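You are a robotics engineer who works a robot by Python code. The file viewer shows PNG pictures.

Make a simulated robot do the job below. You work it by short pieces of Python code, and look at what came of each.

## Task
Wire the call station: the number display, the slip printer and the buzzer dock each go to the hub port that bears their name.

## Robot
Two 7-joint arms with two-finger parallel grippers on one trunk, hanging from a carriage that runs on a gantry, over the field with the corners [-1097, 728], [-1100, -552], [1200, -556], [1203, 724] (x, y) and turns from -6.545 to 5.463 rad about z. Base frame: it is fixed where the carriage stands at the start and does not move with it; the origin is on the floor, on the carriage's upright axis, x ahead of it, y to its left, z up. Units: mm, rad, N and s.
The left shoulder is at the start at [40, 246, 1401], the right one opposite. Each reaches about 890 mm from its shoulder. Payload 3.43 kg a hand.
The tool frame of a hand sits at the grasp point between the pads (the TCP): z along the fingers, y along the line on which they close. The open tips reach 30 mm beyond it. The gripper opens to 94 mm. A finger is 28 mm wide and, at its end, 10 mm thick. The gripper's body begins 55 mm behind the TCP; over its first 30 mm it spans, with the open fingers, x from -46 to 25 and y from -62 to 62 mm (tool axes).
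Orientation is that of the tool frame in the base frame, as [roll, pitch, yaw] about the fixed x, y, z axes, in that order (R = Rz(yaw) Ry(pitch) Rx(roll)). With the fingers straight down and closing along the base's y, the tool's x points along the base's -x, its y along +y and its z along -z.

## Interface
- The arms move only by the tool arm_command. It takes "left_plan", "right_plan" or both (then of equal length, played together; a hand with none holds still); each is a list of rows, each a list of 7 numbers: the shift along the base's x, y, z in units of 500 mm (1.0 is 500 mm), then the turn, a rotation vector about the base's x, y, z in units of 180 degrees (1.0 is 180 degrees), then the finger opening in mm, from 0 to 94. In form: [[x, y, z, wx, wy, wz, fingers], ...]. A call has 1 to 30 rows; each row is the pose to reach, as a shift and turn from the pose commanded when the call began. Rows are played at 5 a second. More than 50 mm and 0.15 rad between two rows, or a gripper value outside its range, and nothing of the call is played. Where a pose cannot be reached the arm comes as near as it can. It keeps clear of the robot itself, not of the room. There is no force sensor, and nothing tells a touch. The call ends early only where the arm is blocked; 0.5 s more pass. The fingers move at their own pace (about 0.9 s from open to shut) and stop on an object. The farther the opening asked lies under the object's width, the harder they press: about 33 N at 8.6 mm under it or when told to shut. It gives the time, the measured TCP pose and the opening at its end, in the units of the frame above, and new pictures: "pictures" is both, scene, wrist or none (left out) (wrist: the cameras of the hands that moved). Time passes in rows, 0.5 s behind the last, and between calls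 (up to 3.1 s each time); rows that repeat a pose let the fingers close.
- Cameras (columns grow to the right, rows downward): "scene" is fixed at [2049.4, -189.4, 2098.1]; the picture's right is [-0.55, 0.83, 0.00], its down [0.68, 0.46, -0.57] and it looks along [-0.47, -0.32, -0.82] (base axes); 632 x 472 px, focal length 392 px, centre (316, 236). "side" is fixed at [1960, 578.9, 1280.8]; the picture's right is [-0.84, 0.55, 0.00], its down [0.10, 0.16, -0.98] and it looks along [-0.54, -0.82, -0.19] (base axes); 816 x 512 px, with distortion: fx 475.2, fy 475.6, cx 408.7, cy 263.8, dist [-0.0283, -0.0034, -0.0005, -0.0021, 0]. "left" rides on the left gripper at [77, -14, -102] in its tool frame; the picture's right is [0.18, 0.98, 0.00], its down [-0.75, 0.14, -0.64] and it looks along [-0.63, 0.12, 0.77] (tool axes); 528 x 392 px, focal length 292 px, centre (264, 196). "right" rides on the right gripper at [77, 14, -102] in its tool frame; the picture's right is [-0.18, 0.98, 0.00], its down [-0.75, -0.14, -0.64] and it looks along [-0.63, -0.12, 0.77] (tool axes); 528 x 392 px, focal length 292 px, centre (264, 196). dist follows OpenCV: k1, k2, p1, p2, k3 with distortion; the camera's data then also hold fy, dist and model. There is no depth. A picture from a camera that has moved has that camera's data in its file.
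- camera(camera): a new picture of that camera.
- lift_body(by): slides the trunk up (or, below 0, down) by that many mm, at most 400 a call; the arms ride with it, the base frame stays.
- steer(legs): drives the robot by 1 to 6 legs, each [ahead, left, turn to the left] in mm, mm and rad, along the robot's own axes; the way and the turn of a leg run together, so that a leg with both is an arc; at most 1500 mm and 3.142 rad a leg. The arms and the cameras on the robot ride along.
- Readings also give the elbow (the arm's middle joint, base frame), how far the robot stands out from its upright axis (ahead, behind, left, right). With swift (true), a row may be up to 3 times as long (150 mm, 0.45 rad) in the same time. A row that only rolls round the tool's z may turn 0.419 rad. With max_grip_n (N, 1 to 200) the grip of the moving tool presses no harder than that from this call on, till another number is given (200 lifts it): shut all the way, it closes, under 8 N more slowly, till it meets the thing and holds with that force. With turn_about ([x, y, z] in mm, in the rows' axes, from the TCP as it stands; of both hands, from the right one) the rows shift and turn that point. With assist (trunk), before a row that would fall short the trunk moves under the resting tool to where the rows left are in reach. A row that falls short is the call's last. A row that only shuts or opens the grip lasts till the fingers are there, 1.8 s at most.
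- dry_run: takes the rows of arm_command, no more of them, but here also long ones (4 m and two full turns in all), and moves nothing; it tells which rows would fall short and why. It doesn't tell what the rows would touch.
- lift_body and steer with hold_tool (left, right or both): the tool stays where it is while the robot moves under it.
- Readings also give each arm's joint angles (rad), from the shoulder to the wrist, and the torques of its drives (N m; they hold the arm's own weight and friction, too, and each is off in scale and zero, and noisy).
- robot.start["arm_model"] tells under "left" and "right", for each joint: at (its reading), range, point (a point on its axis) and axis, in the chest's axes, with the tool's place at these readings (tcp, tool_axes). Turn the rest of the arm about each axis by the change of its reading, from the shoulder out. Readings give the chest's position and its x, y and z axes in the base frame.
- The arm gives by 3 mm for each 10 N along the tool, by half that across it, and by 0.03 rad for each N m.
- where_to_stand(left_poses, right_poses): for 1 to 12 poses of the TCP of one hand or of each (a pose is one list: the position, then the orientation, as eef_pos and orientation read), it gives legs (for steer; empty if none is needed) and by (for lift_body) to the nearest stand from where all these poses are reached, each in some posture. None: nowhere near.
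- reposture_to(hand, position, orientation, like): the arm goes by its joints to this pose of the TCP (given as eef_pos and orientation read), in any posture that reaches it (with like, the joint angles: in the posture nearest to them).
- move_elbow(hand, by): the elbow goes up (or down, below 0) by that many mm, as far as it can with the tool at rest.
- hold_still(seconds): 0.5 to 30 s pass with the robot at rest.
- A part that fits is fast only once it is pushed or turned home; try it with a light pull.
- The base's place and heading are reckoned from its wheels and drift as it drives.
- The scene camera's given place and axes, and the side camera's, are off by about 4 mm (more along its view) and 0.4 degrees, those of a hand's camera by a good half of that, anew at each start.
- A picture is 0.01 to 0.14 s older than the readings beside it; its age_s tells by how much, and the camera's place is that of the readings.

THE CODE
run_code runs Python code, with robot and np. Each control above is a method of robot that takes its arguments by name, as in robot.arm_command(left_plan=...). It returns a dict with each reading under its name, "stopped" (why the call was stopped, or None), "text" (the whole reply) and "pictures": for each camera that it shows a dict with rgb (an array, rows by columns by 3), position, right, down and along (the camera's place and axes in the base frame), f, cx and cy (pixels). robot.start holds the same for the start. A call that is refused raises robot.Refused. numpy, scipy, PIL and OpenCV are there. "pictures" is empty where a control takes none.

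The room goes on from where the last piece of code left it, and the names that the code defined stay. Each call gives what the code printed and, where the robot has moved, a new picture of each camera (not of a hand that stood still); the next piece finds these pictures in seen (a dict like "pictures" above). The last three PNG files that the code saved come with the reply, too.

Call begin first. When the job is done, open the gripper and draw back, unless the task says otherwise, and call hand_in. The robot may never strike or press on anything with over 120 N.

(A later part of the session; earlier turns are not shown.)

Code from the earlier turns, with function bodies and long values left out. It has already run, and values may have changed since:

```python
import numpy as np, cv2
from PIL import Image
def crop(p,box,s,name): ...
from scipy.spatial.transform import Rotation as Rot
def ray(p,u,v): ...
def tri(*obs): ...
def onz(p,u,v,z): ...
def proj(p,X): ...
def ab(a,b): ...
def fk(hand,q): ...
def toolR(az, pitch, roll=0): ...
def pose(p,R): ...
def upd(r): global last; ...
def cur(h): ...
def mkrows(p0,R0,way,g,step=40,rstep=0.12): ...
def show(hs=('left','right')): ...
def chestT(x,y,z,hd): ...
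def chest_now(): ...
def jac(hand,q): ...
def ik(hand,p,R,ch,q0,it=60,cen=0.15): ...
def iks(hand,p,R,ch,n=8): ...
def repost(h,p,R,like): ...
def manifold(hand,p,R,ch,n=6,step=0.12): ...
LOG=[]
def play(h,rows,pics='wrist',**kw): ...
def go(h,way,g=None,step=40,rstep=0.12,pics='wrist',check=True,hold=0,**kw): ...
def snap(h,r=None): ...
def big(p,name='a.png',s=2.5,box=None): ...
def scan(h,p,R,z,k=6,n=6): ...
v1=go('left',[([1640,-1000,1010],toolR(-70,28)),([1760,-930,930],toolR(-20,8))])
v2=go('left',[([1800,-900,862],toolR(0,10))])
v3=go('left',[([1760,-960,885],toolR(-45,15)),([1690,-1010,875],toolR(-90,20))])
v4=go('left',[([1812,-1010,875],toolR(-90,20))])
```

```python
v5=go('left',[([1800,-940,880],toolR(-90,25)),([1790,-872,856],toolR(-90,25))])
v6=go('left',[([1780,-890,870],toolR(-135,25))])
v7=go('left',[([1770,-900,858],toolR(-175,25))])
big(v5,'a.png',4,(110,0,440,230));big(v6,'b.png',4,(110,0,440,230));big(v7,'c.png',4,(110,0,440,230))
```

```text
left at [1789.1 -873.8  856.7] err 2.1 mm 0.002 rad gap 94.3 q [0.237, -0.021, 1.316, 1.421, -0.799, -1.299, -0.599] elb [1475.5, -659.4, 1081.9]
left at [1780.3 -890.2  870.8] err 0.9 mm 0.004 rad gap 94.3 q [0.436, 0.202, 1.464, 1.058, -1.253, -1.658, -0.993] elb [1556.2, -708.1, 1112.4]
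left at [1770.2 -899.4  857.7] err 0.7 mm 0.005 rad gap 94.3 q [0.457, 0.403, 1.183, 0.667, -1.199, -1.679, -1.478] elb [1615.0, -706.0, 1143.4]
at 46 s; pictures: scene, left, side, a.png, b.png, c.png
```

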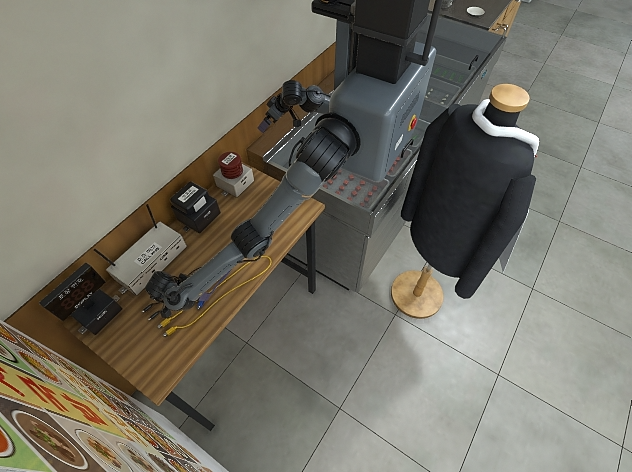

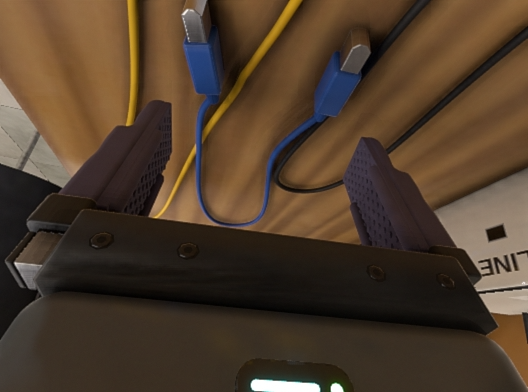

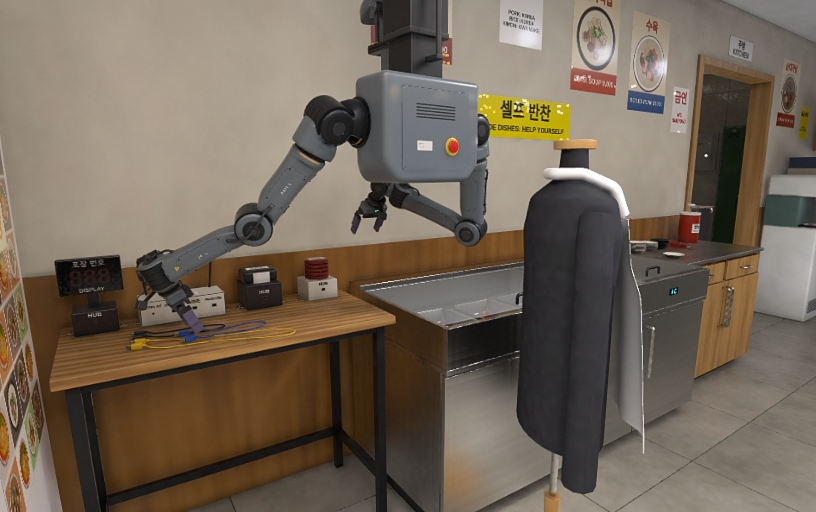

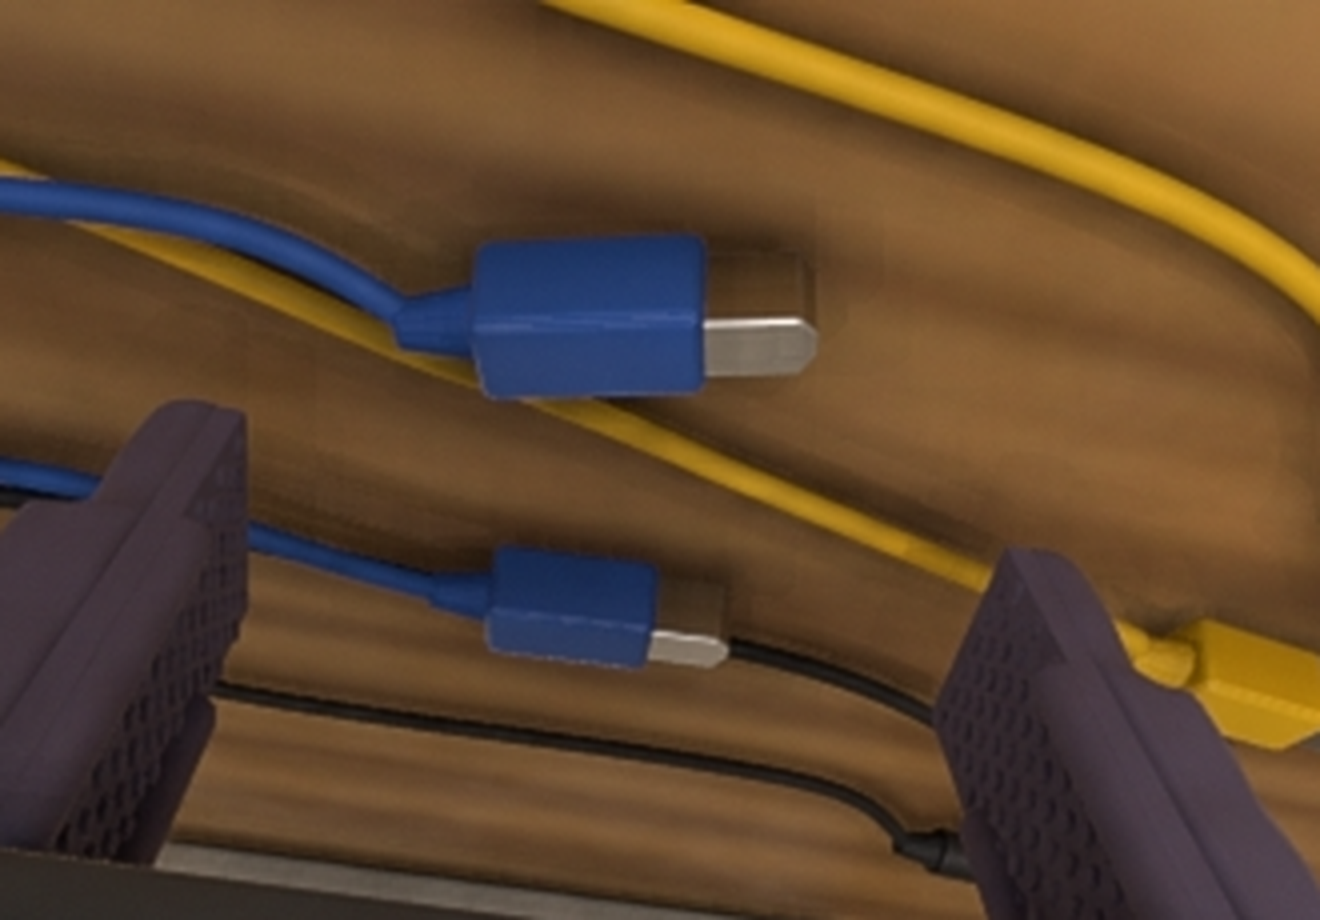

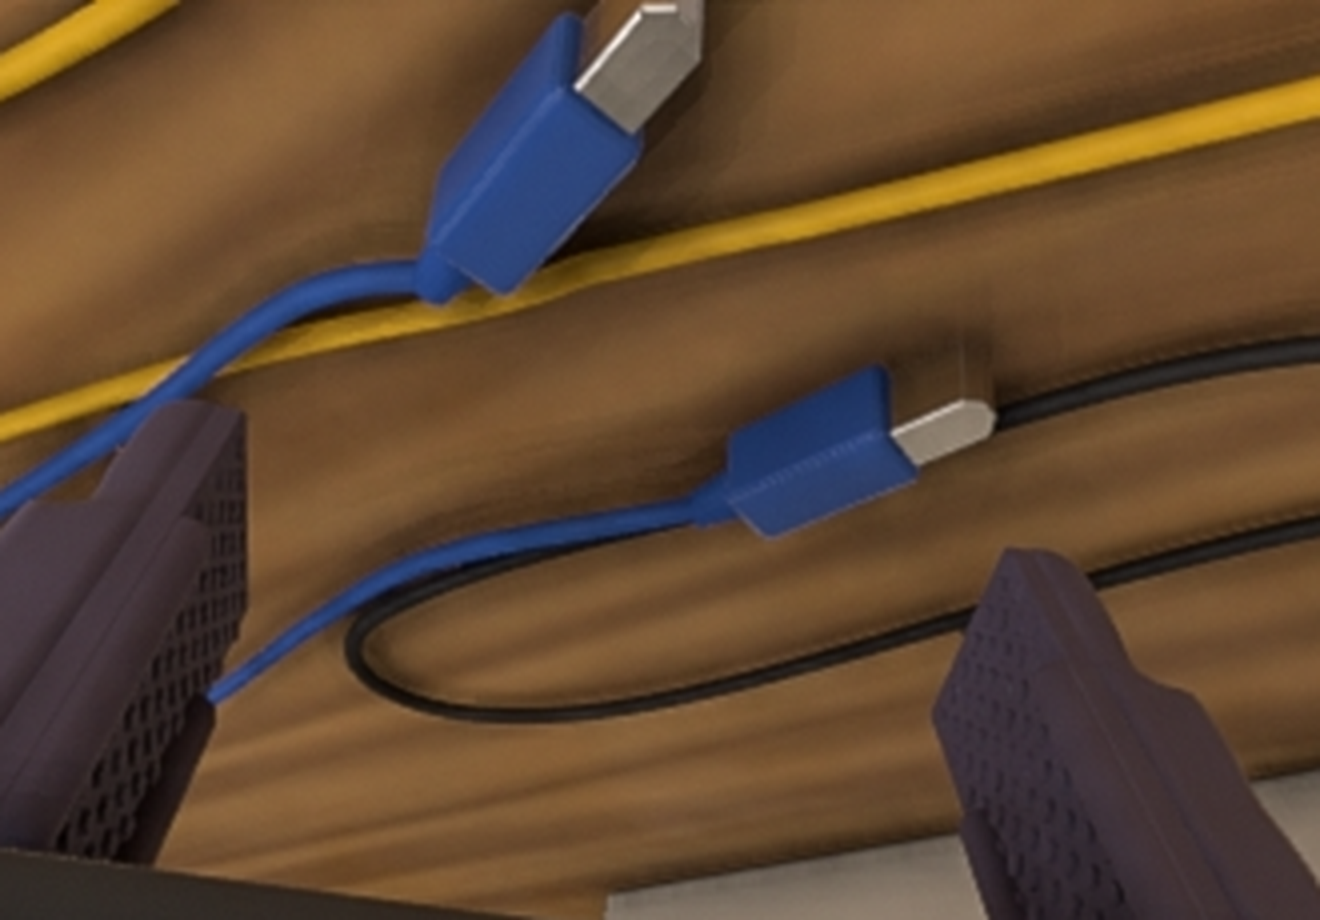

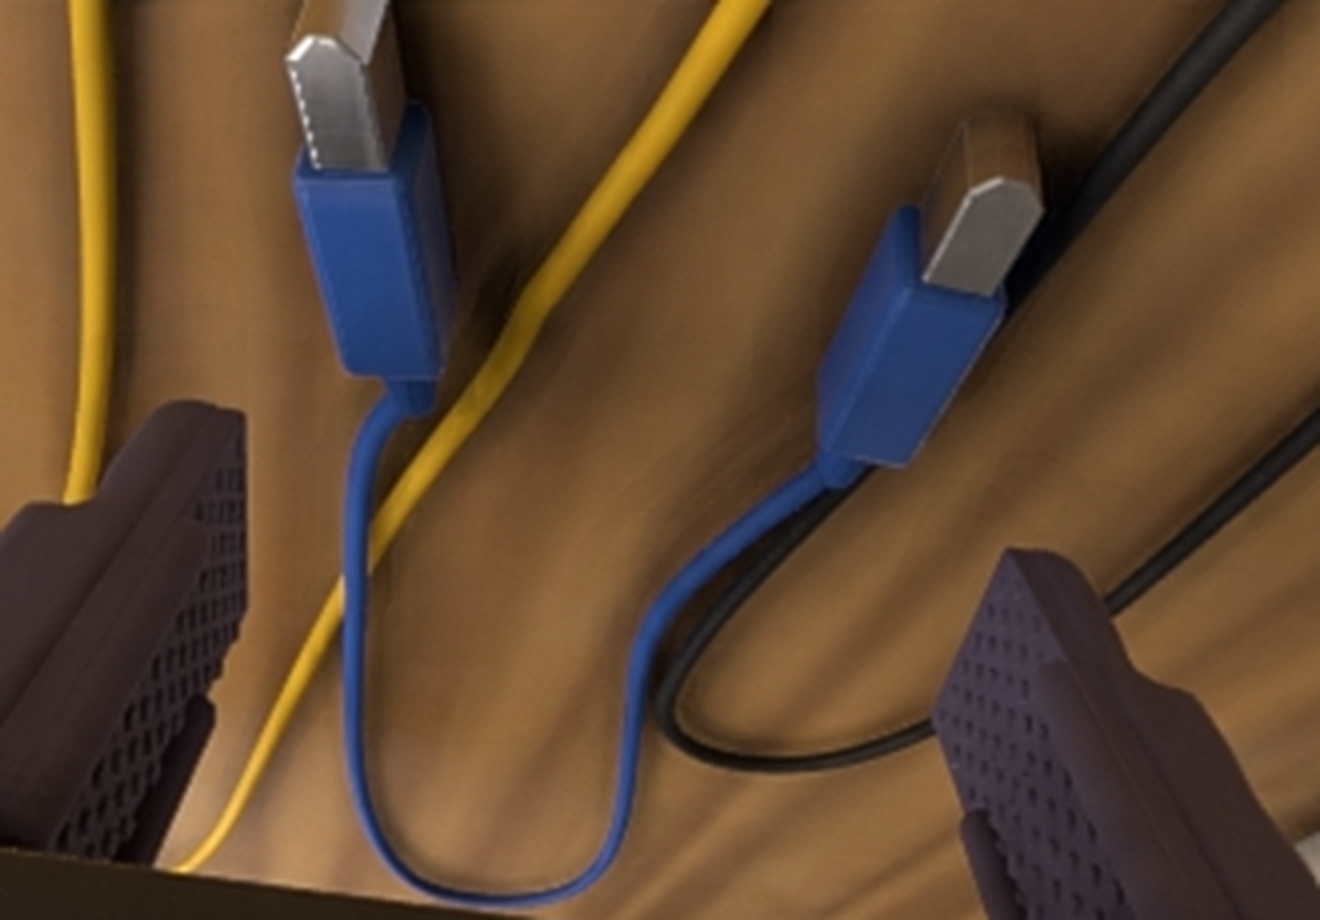

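```python
def U(p,x,y,box=(110,0),s=4): return (p,(x+0.5)/s-0.5+box[0],(y+0.5)/s-0.5+box[1])
print('blu2')
A=tri(U(v5,705,319),U(v6,575,88),U(v7,315,168));B=tri(U(v5,705,376),U(v6,632,133),U(v7,388,170))
C1=tri(U(v5,800,318),U(v6,645,12),U(v7,288,62));C2=tri(U(v5,800,373),U(v6,697,60),U(v7,360,62))
print(A,B,C1,C2)
print('blu1')
A1=tri(U(v5,652,632),U(v6,890,433),U(v7,922,280));B1=tri(U(v5,648,662),U(v6,920,465),U(v7,993,295))
print(A1,B1,tri(U(v5,712,633),U(v6,962,400),U(v7,970,190)),tri(U(v5,708,667),U(v6,990,435),U(v7,1042,210)))
def ony(p,u,v,y):
    o,d=ray(p,u,v);return (o+d*(y-o[1])/d[1]).round(1)
y=A[0][1]
print('metal side bottom',ony(*U(v5,708,255),y),'body bottom/top',ony(*U(v5,700,236),y+2),ony(*U(v5,700,318),y+2),ony(*U(v5,478,243),y+2))
s1=tri(U(v3,276,273,(185,160),10),(v4,86/2.5,401/2.5));print('PRINTER',s1)
for x,y_ in[(190,200),(385,228),(365,348),(168,320)]: print(ony(*U(v3,x,y_,(185,160),10),s1[0][1]))
```

```text
blu2
(array([1793.6, -856.5,  811.2]), [0.1, 0.5, 0.4]) (array([1795.8, -864. ,  811.5]), [0.4, 0.3, 0.7]) (array([1804.2, -854. ,  811.1]), [0.2, 0.6, 0.6]) (array([1806.5, -860.7,  811.8]), [0.3, 0.5, 0.8])
blu1
(array([1800.5, -921.5,  811. ]), [0.2, 0.4, 0.6]) (array([1801.6, -929.4,  811.7]), [0.4, 0.3, 0.7]) (array([1810.8, -921.7,  809.4]), [0.4, 0.8, 0.7]) (array([1812.1, -928.9,  811.2]), [0.5, 0.4, 0.8])
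metal side bottom [1793.5 -856.5  800.7] body bottom/top [1792.  -854.5  800.3] [1792.6 -854.5  813.2] [1767.2 -854.5  808.4]
PRINTER (array([ 1667.2, -1082. ,   836.6]), [0.0, 0.0])
[ 1660.3 -1082.    831.6]
[ 1674.2 -1082.    831.5]
[ 1674.2 -1082.    841.5]
[ 1660.5 -1082.    841.6]
at 46 s; pictures: none, as the robot has not moved
```

```python
v8=go('left',[([1800,-890,875],toolR(-135,25)),([1900,-890,858],toolR(-90,25))])
big(v8,'a.png',4,(110,0,440,230))
v9=go('left',[([1750,-950,900],toolR(-90,25)),([1500,-1000,875],toolR(-90,25))])
big(v9,'b.png',4,(110,0,440,230))
big(v5,'c.png',12,(200,40,330,115))
```

```text
left at [1899.3 -890.8  857.3] err 1.3 mm 0.006 rad gap 94.3 q [0.339, 0.307, 1.293, 0.983, -0.592, -1.23, -0.815] elb [1584.0, -676.4, 1115.7]
left at [1501.1 -998.1  875.1] err 2.2 mm 0.008 rad gap 94.3 q [-0.122, -0.136, 0.183, 1.735, -0.017, -1.169, -0.272] elb [1404.6, -568.2, 1071.2]
at 53 s; pictures: scene, left, side, a.png, b.png, c.png
```

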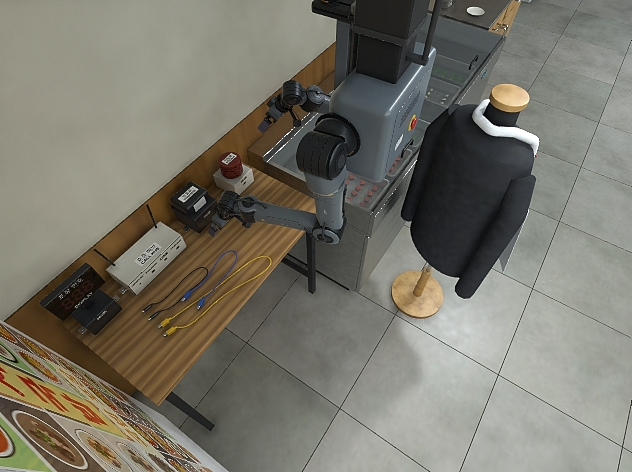

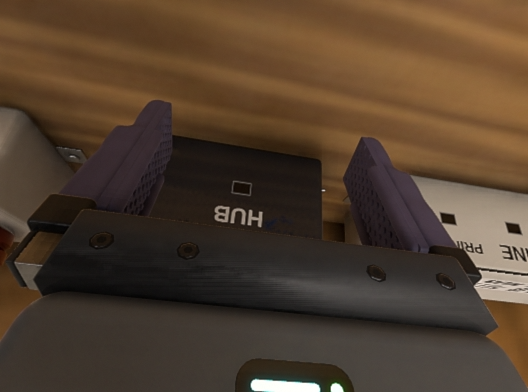

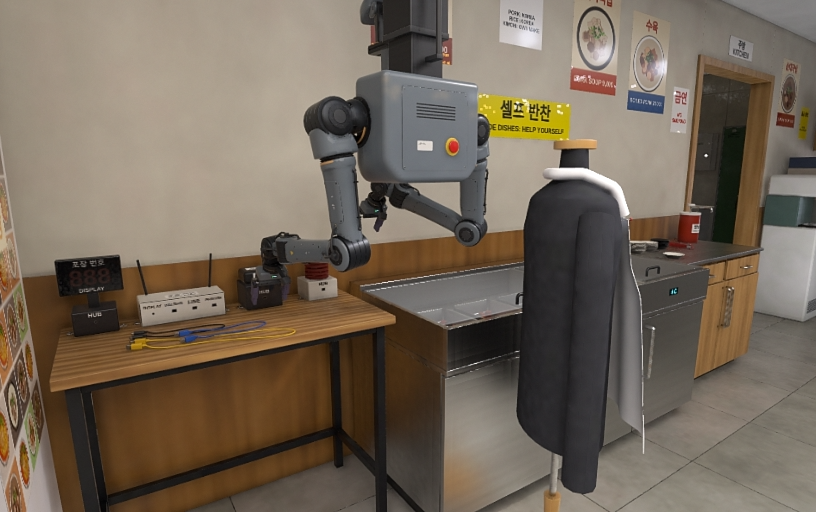

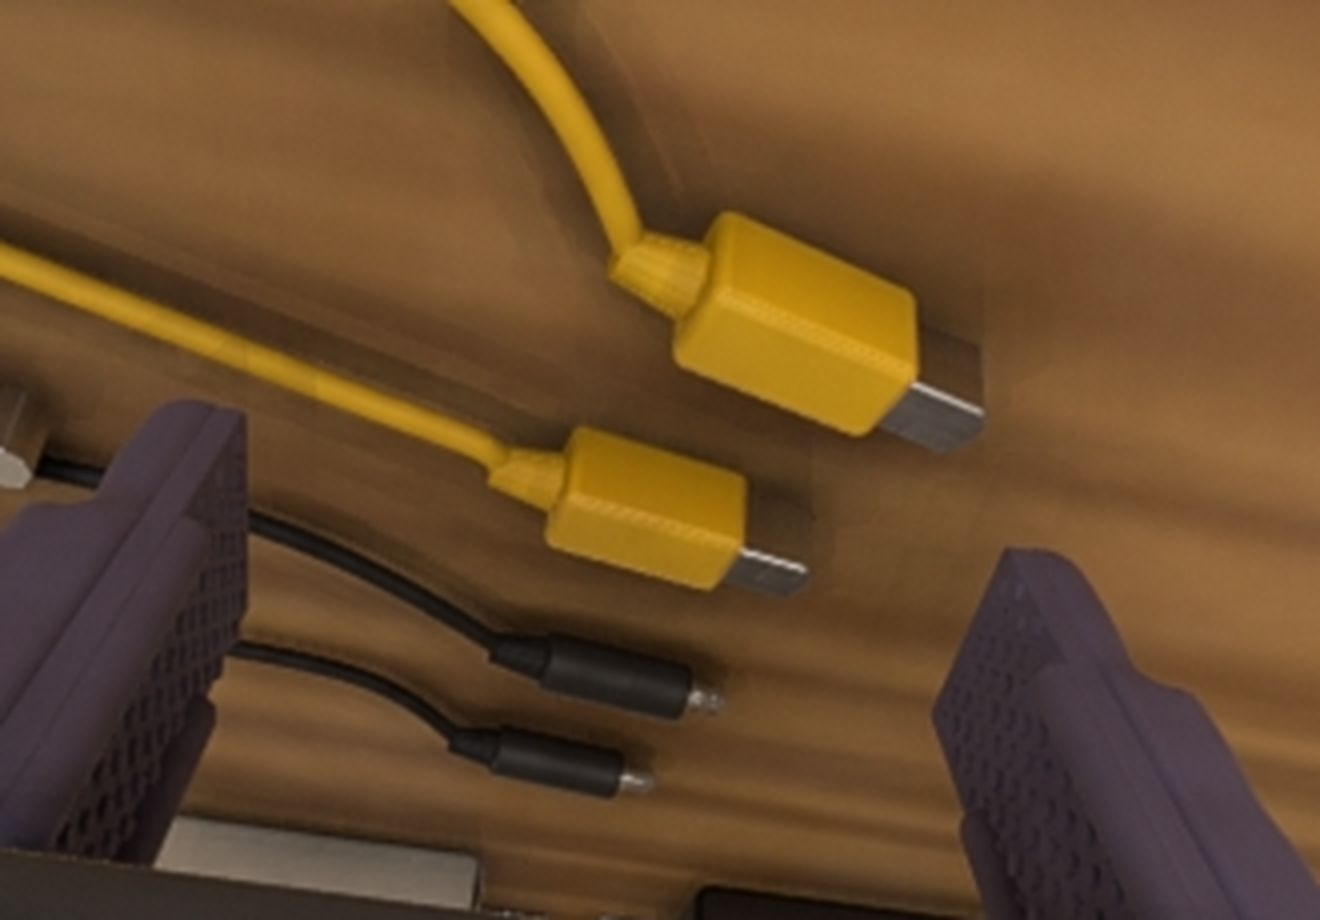

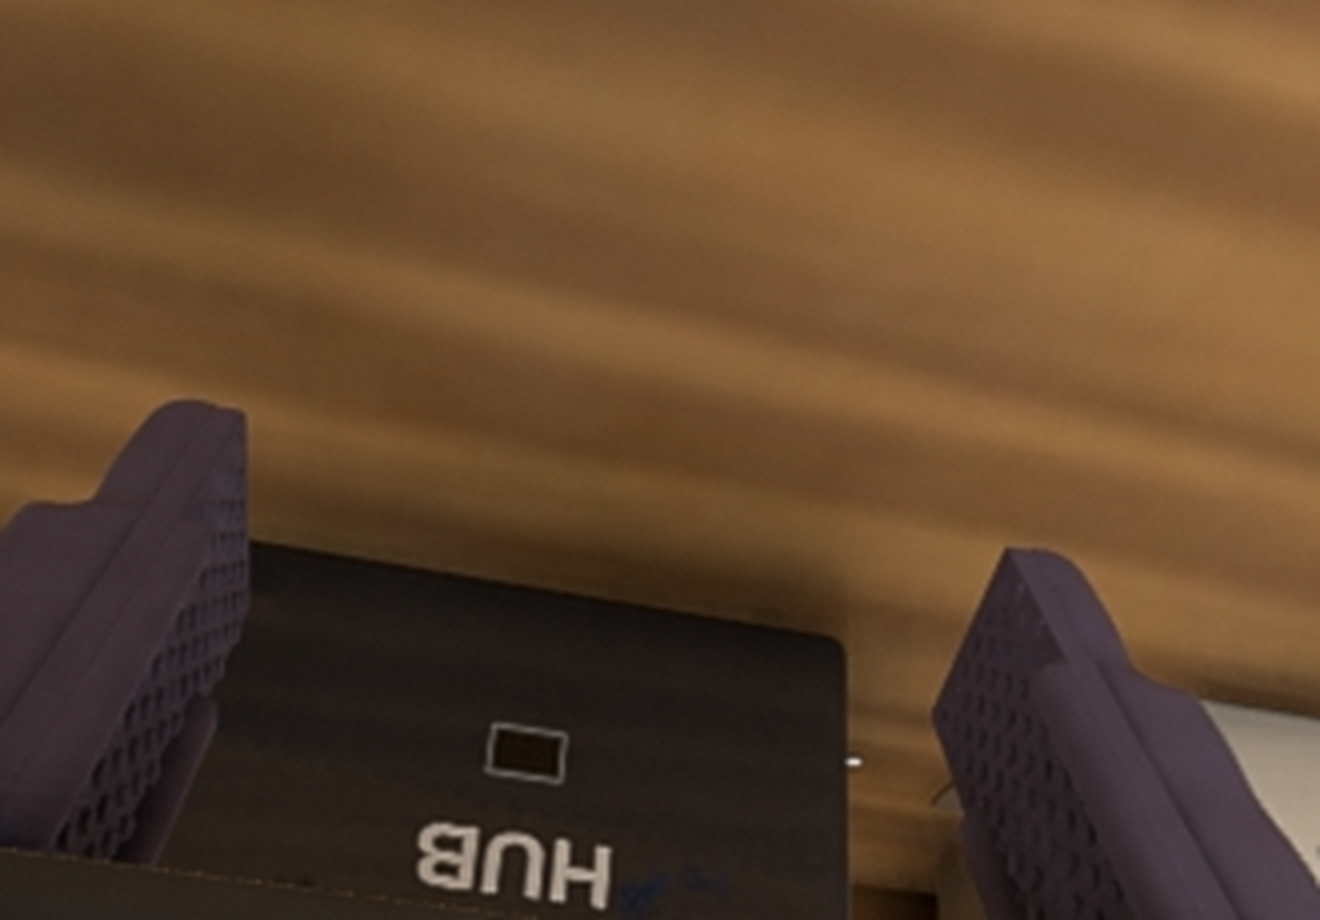

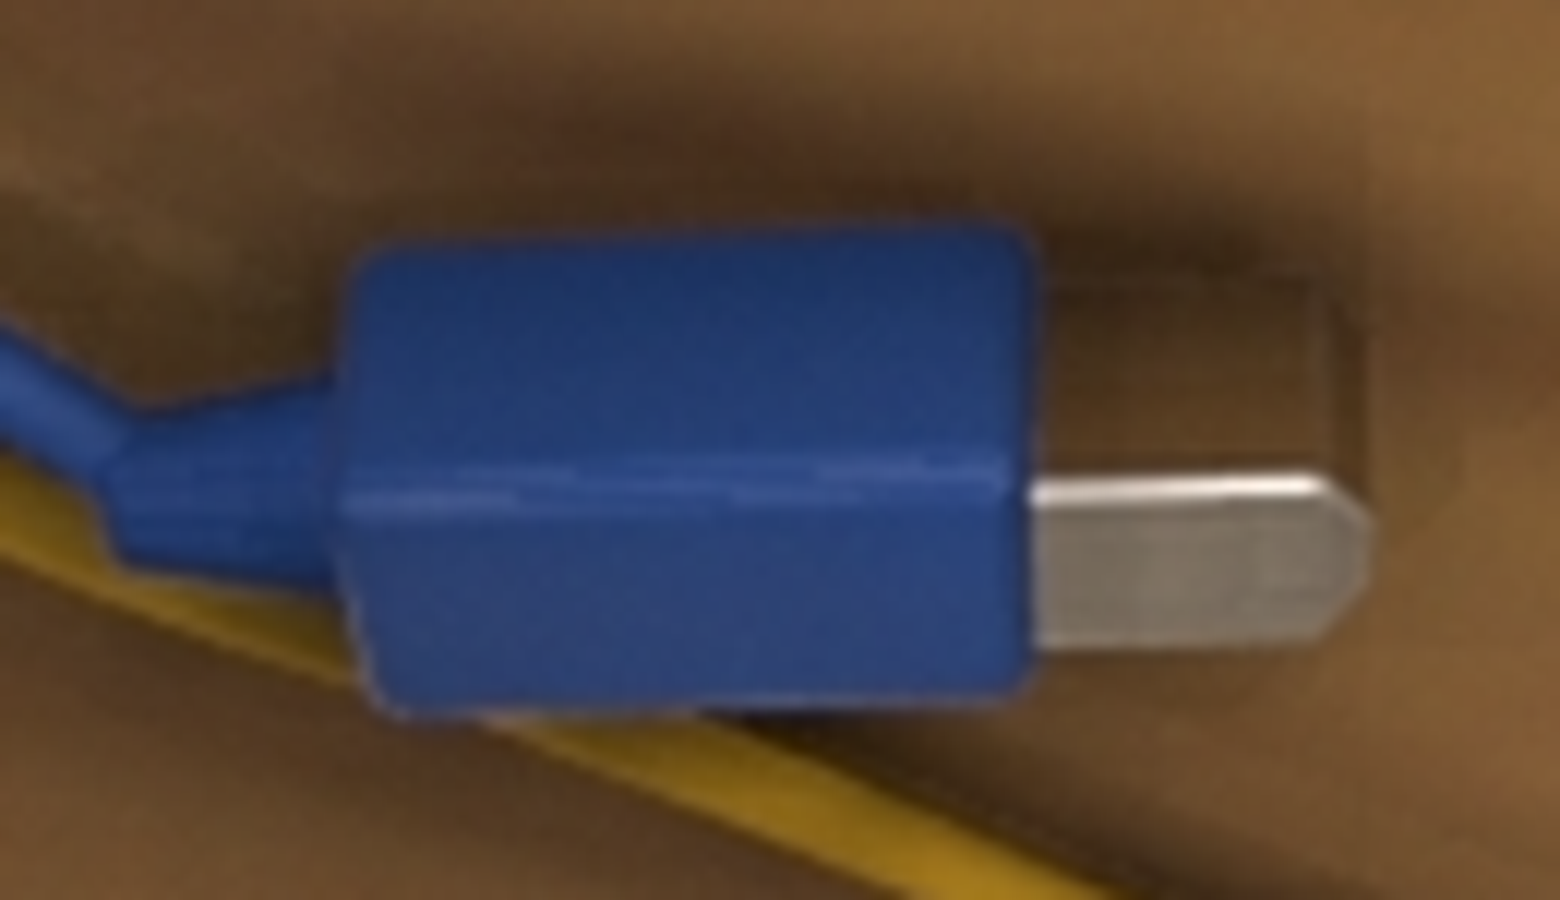

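```python
p,R=cur('right')
go('right',[(p+[-70,20,70],R)],pics='none')
SV={'prn':[v9],'buz':[],'hub':[v3,v4],'disp':[]}
SV['prn'].append(go('left',[([1478,-1015,870],toolR(-62,22))]))
SV['prn'].append(go('left',[([1515,-1015,870],toolR(-118,22))]))
SV['prn'].append(go('left',[([1498,-1040,868],toolR(-90,20))]))
SV['buz'].append(go('left',[([1480,-990,890],toolR(-90,22)),([1290,-1015,872],toolR(-118,22))]))
SV['buz'].append(go('left',[([1268,-1040,868],toolR(-90,20))]))
SV['buz'].append(go('left',[([1262,-1005,872],toolR(-68,25))]))
def sheet(ps,name,box=(110,40,440,260),s=2,cols=2):
    ims=[np.array(Image.fromarray(p['rgb']).crop(box).resize((int((box[2]-box[0])*s),int((box[3]-box[1])*s)),Image.LANCZOS)) for p in ps]
    while len(ims)%cols: ims.append(ims[0]*0)
    Image.fromarray(np.vstack([np.hstack(ims[i:i+cols]) for i in range(0,len(ims),cols)])).save(name)
sheet(SV['prn'][1:]+SV['buz'],'a.png')
```

```text
right at [ 1026.  -1022.2  1149.1] err 2.5 mm 0.002 rad gap 94.0 q [0.01, 0.058, -0.126, 2.36, -0.094, -1.756, 0.227] elb [940.2, -648.0, 1072.0]
left at [ 1477.6 -1013.7   869.1] err 1.6 mm 0.003 rad gap 94.3 q [-0.012, 0.017, -0.22, 1.607, 0.642, -1.211, -0.003] elb [1447.1, -600.9, 1068.0]
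left at [ 1513.6 -1017.3   871.1] err 2.9 mm 0.003 rad gap 94.3 q [0.091, -0.215, 0.518, 1.569, -0.497, -1.337, -0.6] elb [1393.9, -638.5, 1078.2]
left at [ 1498.5 -1039.8   866.8] err 1.3 mm 0.005 rad gap 94.3 q [0.037, -0.073, 0.126, 1.557, 0.031, -1.243, -0.239] elb [1425.9, -620.8, 1073.6]
left at [ 1290.9 -1014.3   873.4] err 1.8 mm 0.006 rad gap 94.3 q [-0.03, -0.115, -0.286, 1.593, 0.038, -1.229, -0.333] elb [1398.9, -600.6, 1074.2]
left at [ 1267.3 -1039.9   868.8] err 1.1 mm 0.007 rad gap 94.3 q [0.126, -0.103, -0.552, 1.408, 0.517, -1.206, -0.031] elb [1399.6, -647.3, 1079.0]
left at [ 1261.3 -1006.    869.5] err 2.8 mm 0.005 rad gap 94.3 q [0.148, -0.066, -0.836, 1.389, 1.009, -1.173, 0.154] elb [1404.3, -651.0, 1080.4]
at 63 s; pictures: scene, right, left, side, a.png
```

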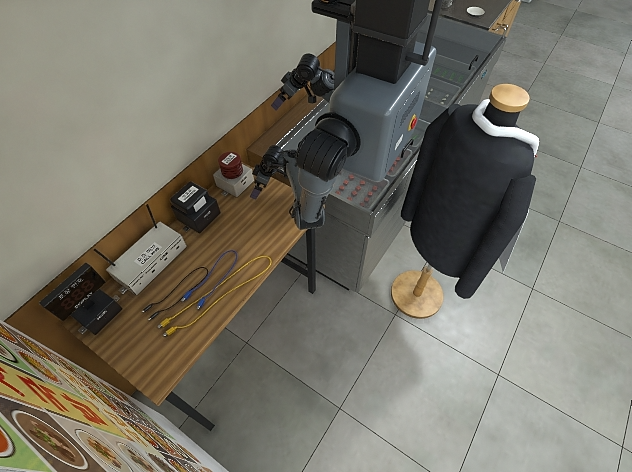

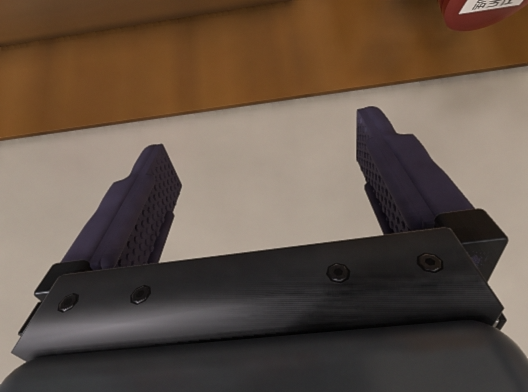

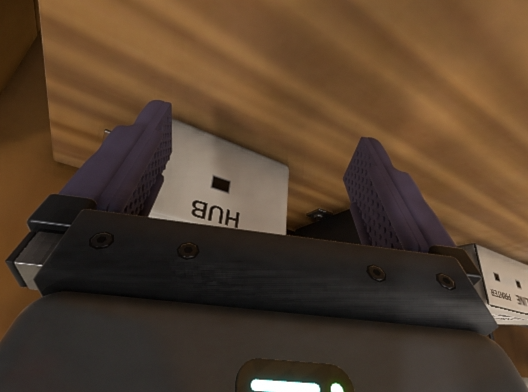

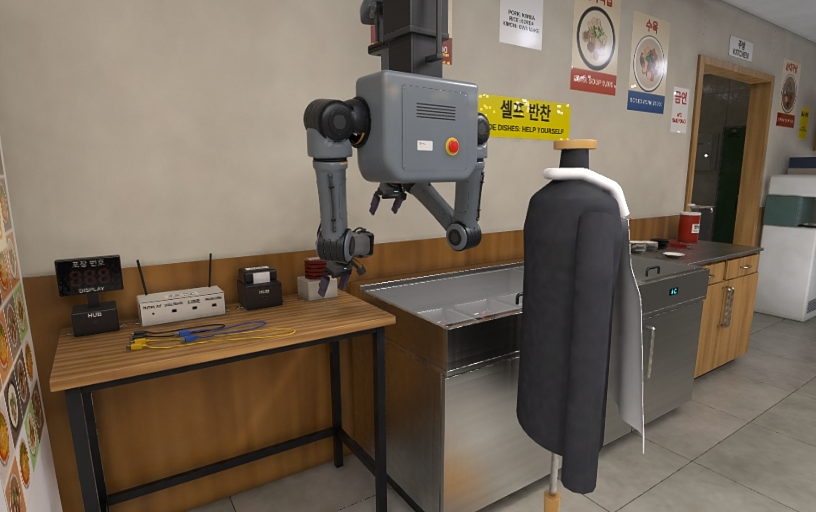

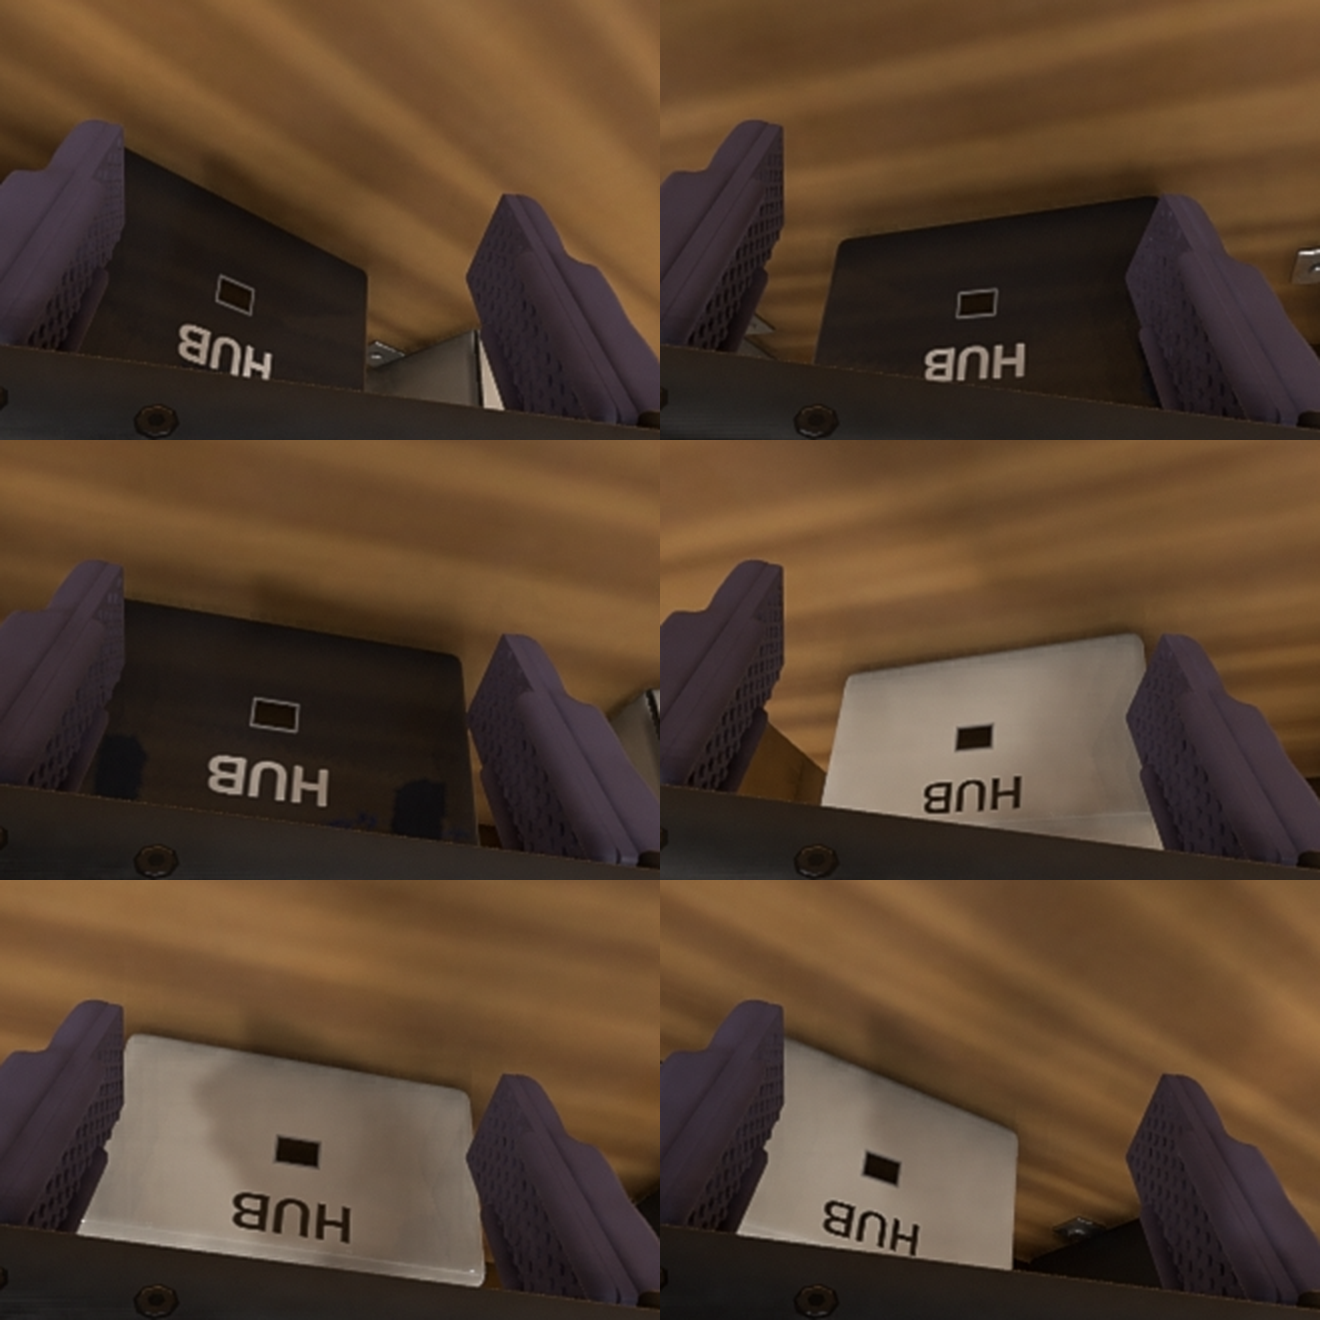

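```python
H=SV['hub']
H.append(go('left',[([1300,-980,900],toolR(-90,22)),([1600,-980,900],toolR(-80,22)),([1660,-1010,872],toolR(-55,22))]))
H.append(go('left',[([1667,-1040,868],toolR(-90,20))]))
H.append(go('left',[([1700,-1015,872],toolR(-125,22))]))
H.append(go('left',[([1700,-1010,862],toolR(-90,38))]))
H.append(go('left',[([1720,-1020,885],toolR(-90,5))]))
H.append(go('left',[([1760,-1015,875],toolR(-90,20,25))]))
H.append(go('left',[([1792,-1040,868],toolR(-90,20))]))
H.append(go('left',[([1810,-1010,872],toolR(-55,22))]))
sheet(H[2:],'a.png',box=(0,40,528,280),s=1.4)
```

```text
left at [ 1659.9 -1009.1   872.2] err 0.9 mm 0.007 rad gap 94.3 q [0.093, -0.028, 0.354, 1.515, 0.339, -1.197, -0.162] elb [1451.8, -636.2, 1073.1]
left at [ 1667.8 -1040.2   867.9] err 0.8 mm 0.007 rad gap 94.3 q [0.239, -0.023, 0.606, 1.36, -0.195, -1.264, -0.494] elb [1464.2, -679.4, 1084.9]
left at [ 1701.8 -1015.2   874.3] err 2.9 mm 0.012 rad gap 94.3 q [0.389, 0.038, 0.97, 1.19, -0.723, -1.426, -0.899] elb [1494.8, -713.8, 1103.6]
left at [ 1699.  -1011.3   861.2] err 1.8 mm 0.009 rad gap 94.3 q [0.326, -0.197, 1.14, 1.4, -0.524, -1.072, -0.74] elb [1416.9, -696.5, 1092.6]
left at [ 1718.3 -1017.2   883.8] err 3.5 mm 0.008 rad gap 94.3 q [0.318, 0.14, 0.513, 1.239, -0.052, -1.51, -0.55] elb [1517.9, -699.7, 1102.4]
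left at [ 1761.2 -1018.    875.3] err 3.2 mm 0.004 rad gap 94.3 q [0.082, 0.236, 0.274, 1.374, 0.133, -1.033, -0.531] elb [1538.8, -629.2, 1084.1]
left at [ 1791.2 -1039.1   868.2] err 1.2 mm 0.007 rad gap 94.3 q [0.414, 0.197, 0.794, 1.019, -0.311, -1.206, -0.583] elb [1547.8, -717.6, 1116.8]
left at [ 1810.9 -1008.8   872.3] err 1.5 mm 0.007 rad gap 94.3 q [0.311, 0.127, 0.698, 1.203, 0.086, -1.147, -0.271] elb [1519.3, -695.5, 1096.4]
at 77 s; pictures: scene, left, side, a.png
```

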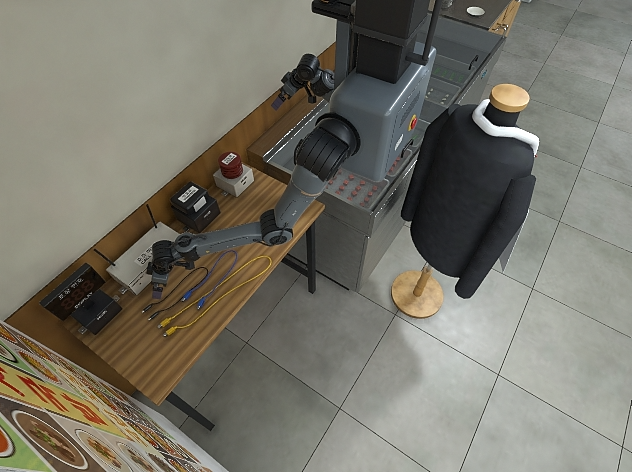

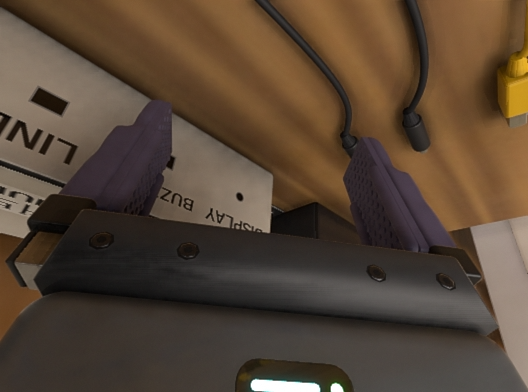

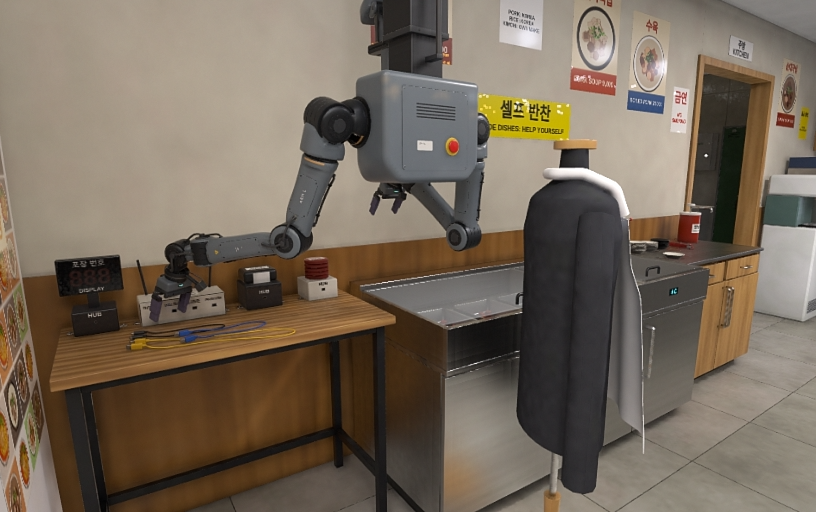

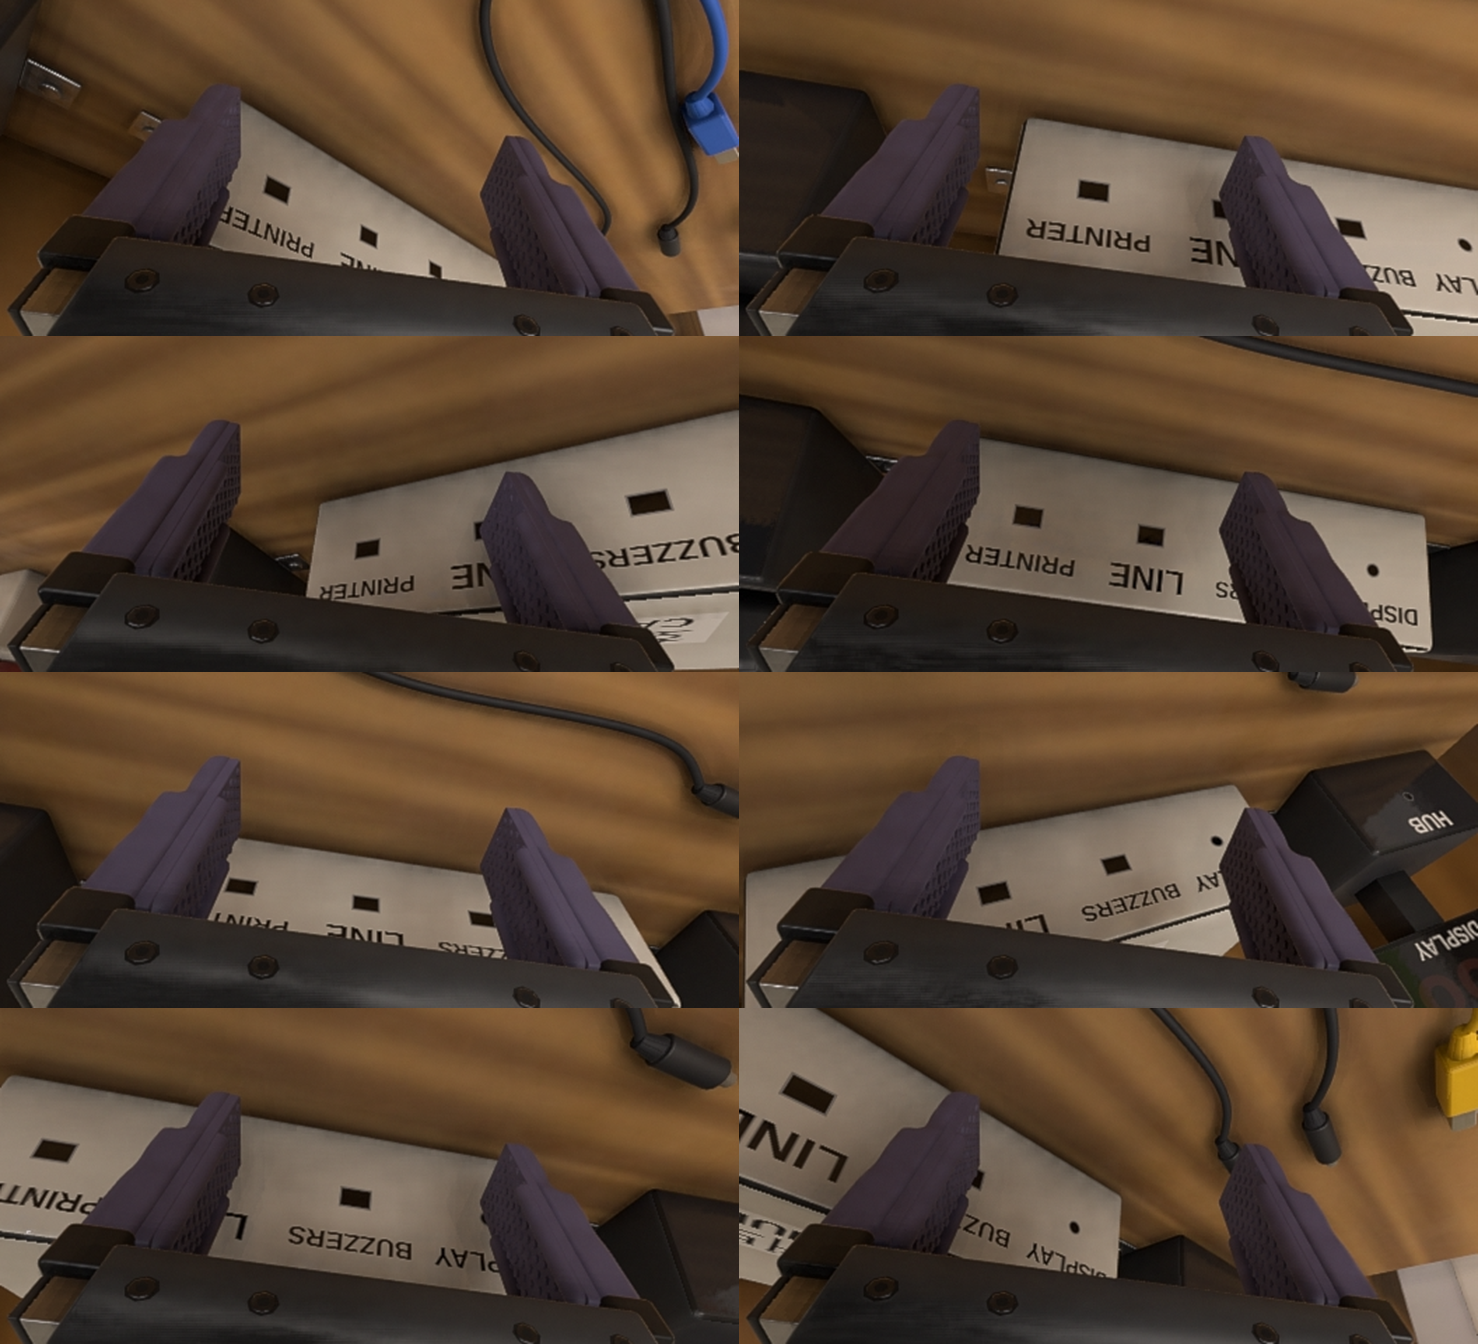

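```python
def camR(p): return np.array([p['right'],p['down'],p['along']]).T
def mean_rot(Rs): return Rot.from_matrix(np.array(Rs)).mean().as_matrix()
LL=[p for p in LOG if p['hand']=='left']
NOM={'left':(np.mean([p['R'].T@(p['position']-p['tcp']) for p in LL],0),mean_rot([p['R'].T@camR(p) for p in LL]))}
print(NOM['left'][0],np.degrees(Rot.from_matrix(NOM['left'][1]).as_euler('xyz')))
chm=np.mean([p['chest'][0] for p in LL],0);CHm=mean_rot([p['chest'][1] for p in LL])
E=[];Er=[]
for p in LL:
    pf,Rf,_,_=fk('left',p['q']);pf=CHm@pf+chm;Rf=CHm@Rf
    Rc=camR(p)@NOM['left'][1].T;pc=p['position']-p['R']@NOM['left'][0]
    E.append([pf-p['tcp'],pc-p['tcp'],pc-pf]);Er.append([np.degrees(Rot.from_matrix(a@b.T).as_rotvec()) for a,b in((Rf,p['R']),(Rc,p['R']),(Rc,Rf))])
E=np.array(E);Er=np.array(Er);print(E.mean(0).round(2),E.std(0).round(2),Er.mean(0).round(2),Er.std(0).round(2),sep='\n')
print(np.array([p['chest'][0] for p in LL]).std(0))
```

```text
[  76.82920832  -13.39296091 -102.14422925] [-39.93682093   0.00442227  79.42110579]
[[ 0.48 -0.27  0.79]
 [ 0.46 -0.01 -0.04]
 [-0.02  0.27 -0.82]]
[[0.84 0.81 0.93]
 [0.95 0.86 0.7 ]
 [0.82 0.85 0.88]]
[[-0.01 -0.02 -0.  ]
 [ 0.   -0.01  0.  ]
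 [ 0.01  0.01  0.  ]]
[[0.06 0.08 0.08]
 [0.07 0.09 0.07]
 [0.08 0.07 0.08]]
[0.50367271 0.54557855 0.46050026]
at 77 s; pictures: none, as the robot has not moved
```

```python
FKOFF={'left':(E[:,0].mean(0)-E[:,2].mean(0))/2}
def fuse(p):
    h=p['hand'];cc,CC=p['chest']
    Rc=camR(p)@NOM[h][1].T;pc=p['position']-p['R']@NOM[h][0]
    ps=[p['tcp'],pc];Rs=[p['R'],Rc]
    if h in FKOFF and np.linalg.norm(cc-chm)<3:
        pf,Rf,_,_=fk(h,p['q']);ps.append(CHm@pf+chm-FKOFF[h]);Rs.append(CHm@Rf)
    return np.mean(ps,0),mean_rot(Rs)
HE={'left':(NOM['left'][0].copy(),NOM['left'][1].copy())}
def cam(p,he=None,tp=None):
    t,R=tp if tp is not None else fuse(p);a,B=he if he is not None else HE[p['hand']]
    Rc=R@B
    return {'rgb':p['rgb'],'position':t+R@a,'right':Rc[:,0],'down':Rc[:,1],'along':Rc[:,2],'f':p['f'],'cx':p['cx']-0.5,'cy':p['cy']-0.5}
def projN(c,X):
    r=np.asarray(X,float)-c['position'];z=r@c['along']
    return np.stack([c['cx']+c['f']*(r@c['right'])/z,c['cy']+c['f']*(r@c['down'])/z],-1)
def rectify(c,O,ex,ey,w,h,ppm=10):
    xs=(np.arange(int(w*ppm))+0.5)/ppm-w/2;ys=(np.arange(int(h*ppm))+0.5)/ppm-h/2
    X=np.array(O,float)+xs[None,:,None]*np.array(ex,float)+ys[:,None,None]*np.array(ey,float)
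    uv=projN(c,X).astype(np.float32)
    return cv2.remap(c['rgb'],uv[...,0],uv[...,1],cv2.INTER_CUBIC,borderValue=(255,0,255))
def tmpl(kind,dark,ppm=10):
    w,h=(18,14) if kind=='r' else (12,12)
    xs=(np.arange(w*ppm)+0.5)/ppm-w/2;ys=(np.arange(h*ppm)+0.5)/ppm-h/2;X,Y=np.meshgrid(xs,ys)
    d=np.maximum(abs(X)-6.2,abs(Y)-4.35) if kind=='r' else np.hypot(X,Y)-3.1
    T=np.where(d<0,10,np.where(d<0.8,80,35 if dark else 125)).astype(np.float32)
    return cv2.GaussianBlur(T,(0,0),4)
SOCK={'buz':[1268,-1080,837],'prn':[1498,-1073,837],'hP':[1667,-1082,836.6],'hL':[1729.5,-1082,836.6],'hB':[1792,-1082,836.6],'hD':[1854,-1082,836.6],'disp':[2015,-1075,837]}
SOCK={k:np.array(v,float) for k,v in SOCK.items()}
def detect(c,k,win=14):
    O=SOCK[k];T=tmpl('c' if k in('hD','disp') else 'r',k in('prn','disp'))
    w,h=T.shape[1]/10+win,T.shape[0]/10+win
    im=rectify(c,O,[-1,0,0],[0,0,-1],w,h)
    g=im.astype(np.float32).mean(2)
    m=cv2.matchTemplate(g,T,cv2.TM_CCOEFF_NORMED);j,i=np.unravel_index(m.argmax(),m.shape)
    X=O+np.array([-1,0,0])*(i/10-win/2)+np.array([0,0,-1])*(j/10-win/2)
    return projN(c,X),float(m.max()),X,im
OBS=[];tiles=[]
for p in LOG:
    if p['hand']!='left':continue
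    c=cam(p)
    for k in SOCK:
        r=SOCK[k]-c['position']
        if r@c['along']<50 or np.linalg.norm(r)>330:continue
        u,v=projN(c,SOCK[k])
        if not(8<u<520 and 8<v<260):continue
        uv,sc,X,im=detect(c,k)
        if sc>0.8:
            OBS.append((p['id'],k,uv));print(p['id'],k,uv.round(1),round(sc,2),X.round(1))
            t=cv2.resize(im,(160,140));cv2.putText(t,'%d %s'%(p['id'],k),(2,12),0,0.45,(0,255,0));tiles.append(t)
while len(tiles)%8:tiles.append(tiles[0]*0)
Image.fromarray(np.vstack([np.hstack(tiles[i:i+8]) for i in range(0,len(tiles),8)])).save('a.png')
```

```text
0 hL [30.3 71.1] 0.99 [ 1729.1 -1082.    835. ]
0 hB [ 87.3 146.2] 0.93 [ 1791.  -1082.    835.2]
2 hP [212.1 186.8] 1.0 [ 1667.5 -1082.    836.6]
2 hL [297.4 199.9] 1.0 [ 1729.5 -1082.    836.9]
2 hD [451.2 223.3] 0.99 [ 1853.2 -1082.    837.3]
3 hP [ 34. 160.] 1.0 [ 1667.7 -1082.    836.7]
3 hB [222.5 187.2] 1.0 [ 1792.1 -1082.    837.3]
3 hD [306.5 199.5] 0.99 [ 1854.  -1082.    837.7]
5 hD [472.1 227.6] 1.0 [ 1852.7 -1082.    838.2]
6 hL [495.4 232.7] 1.0 [ 1728.5 -1082.    837.9]
8 prn [241.3 187.7] 0.84 [ 1495.7 -1073.    841.3]
8 hP [447.9 218.2] 0.97 [ 1667.9 -1082.    837.3]
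8 hL [513.1 228. ] 1.0 [ 1729.3 -1082.    837.6]
9 prn [227.3 187.2] 0.8 [ 1491.5 -1073.    841.6]
11 hP [495.7 214.7] 1.0 [ 1667.3 -1082.    837.4]
12 buz [266.7 188.4] 1.0 [ 1271.2 -1080.    837.4]
13 buz [258.5 175.5] 1.0 [ 1270.5 -1080.    838.3]
14 buz [220.6 183.9] 0.99 [ 1270.6 -1080.    837.3]
15 hP [197.7 175.3] 0.99 [ 1667.4 -1082.    836. ]
15 hL [263.1 208.5] 1.0 [ 1729.6 -1082.    836.3]
16 hP [253.  175.9] 1.0 [ 1667.7 -1082.    837.5]
16 hB [436.6 202.5] 0.94 [ 1791.  -1082.    837.9]
16 hD [518.3 214.5] 0.99 [ 1852.3 -1082.    838.2]
17 hP [262.  191.6] 1.0 [ 1667.2 -1082.    837.3]
17 hB [463.  158.6] 1.0 [ 1790.8 -1082.    837.5]
18 hP [206.2 168.6] 0.99 [ 1667.3 -1082.    837.9]
18 hL [293.7 182.3] 0.99 [ 1728.7 -1082.    838.1]
18 hD [452.5 207. ] 1.0 [ 1851.5 -1082.    838.4]
19 hP [172.2 192.8] 0.98 [ 1667.8 -1082.    835.9]
19 hL [261.1 205. ] 1.0 [ 1730.1 -1082.    836.2]
19 hB [343.7 216.2] 0.84 [ 1792.2 -1082.    836.4]
20 hL [181.9 197.5] 1.0 [ 1731.4 -1082.    838.4]
20 hB [268.9 177.1] 1.0 [ 1793.1 -1082.    838.6]
20 hD [340.7 160.1] 0.94 [ 1854.5 -1082.    838.6]
21 hP [ 38.8 141.6] 0.99 [ 1667.9 -1082.    836.6]
21 hB [253.6 175.4] 1.0 [ 1791.8 -1082.    836.9]
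22 hL [ 49.6 101.3] 0.99 [ 1730.1 -1082.    836.1]
22 hD [239.3 196.4] 0.99 [ 1854.3 -1082.    836.4]
at 77 s; pictures: a.png
```

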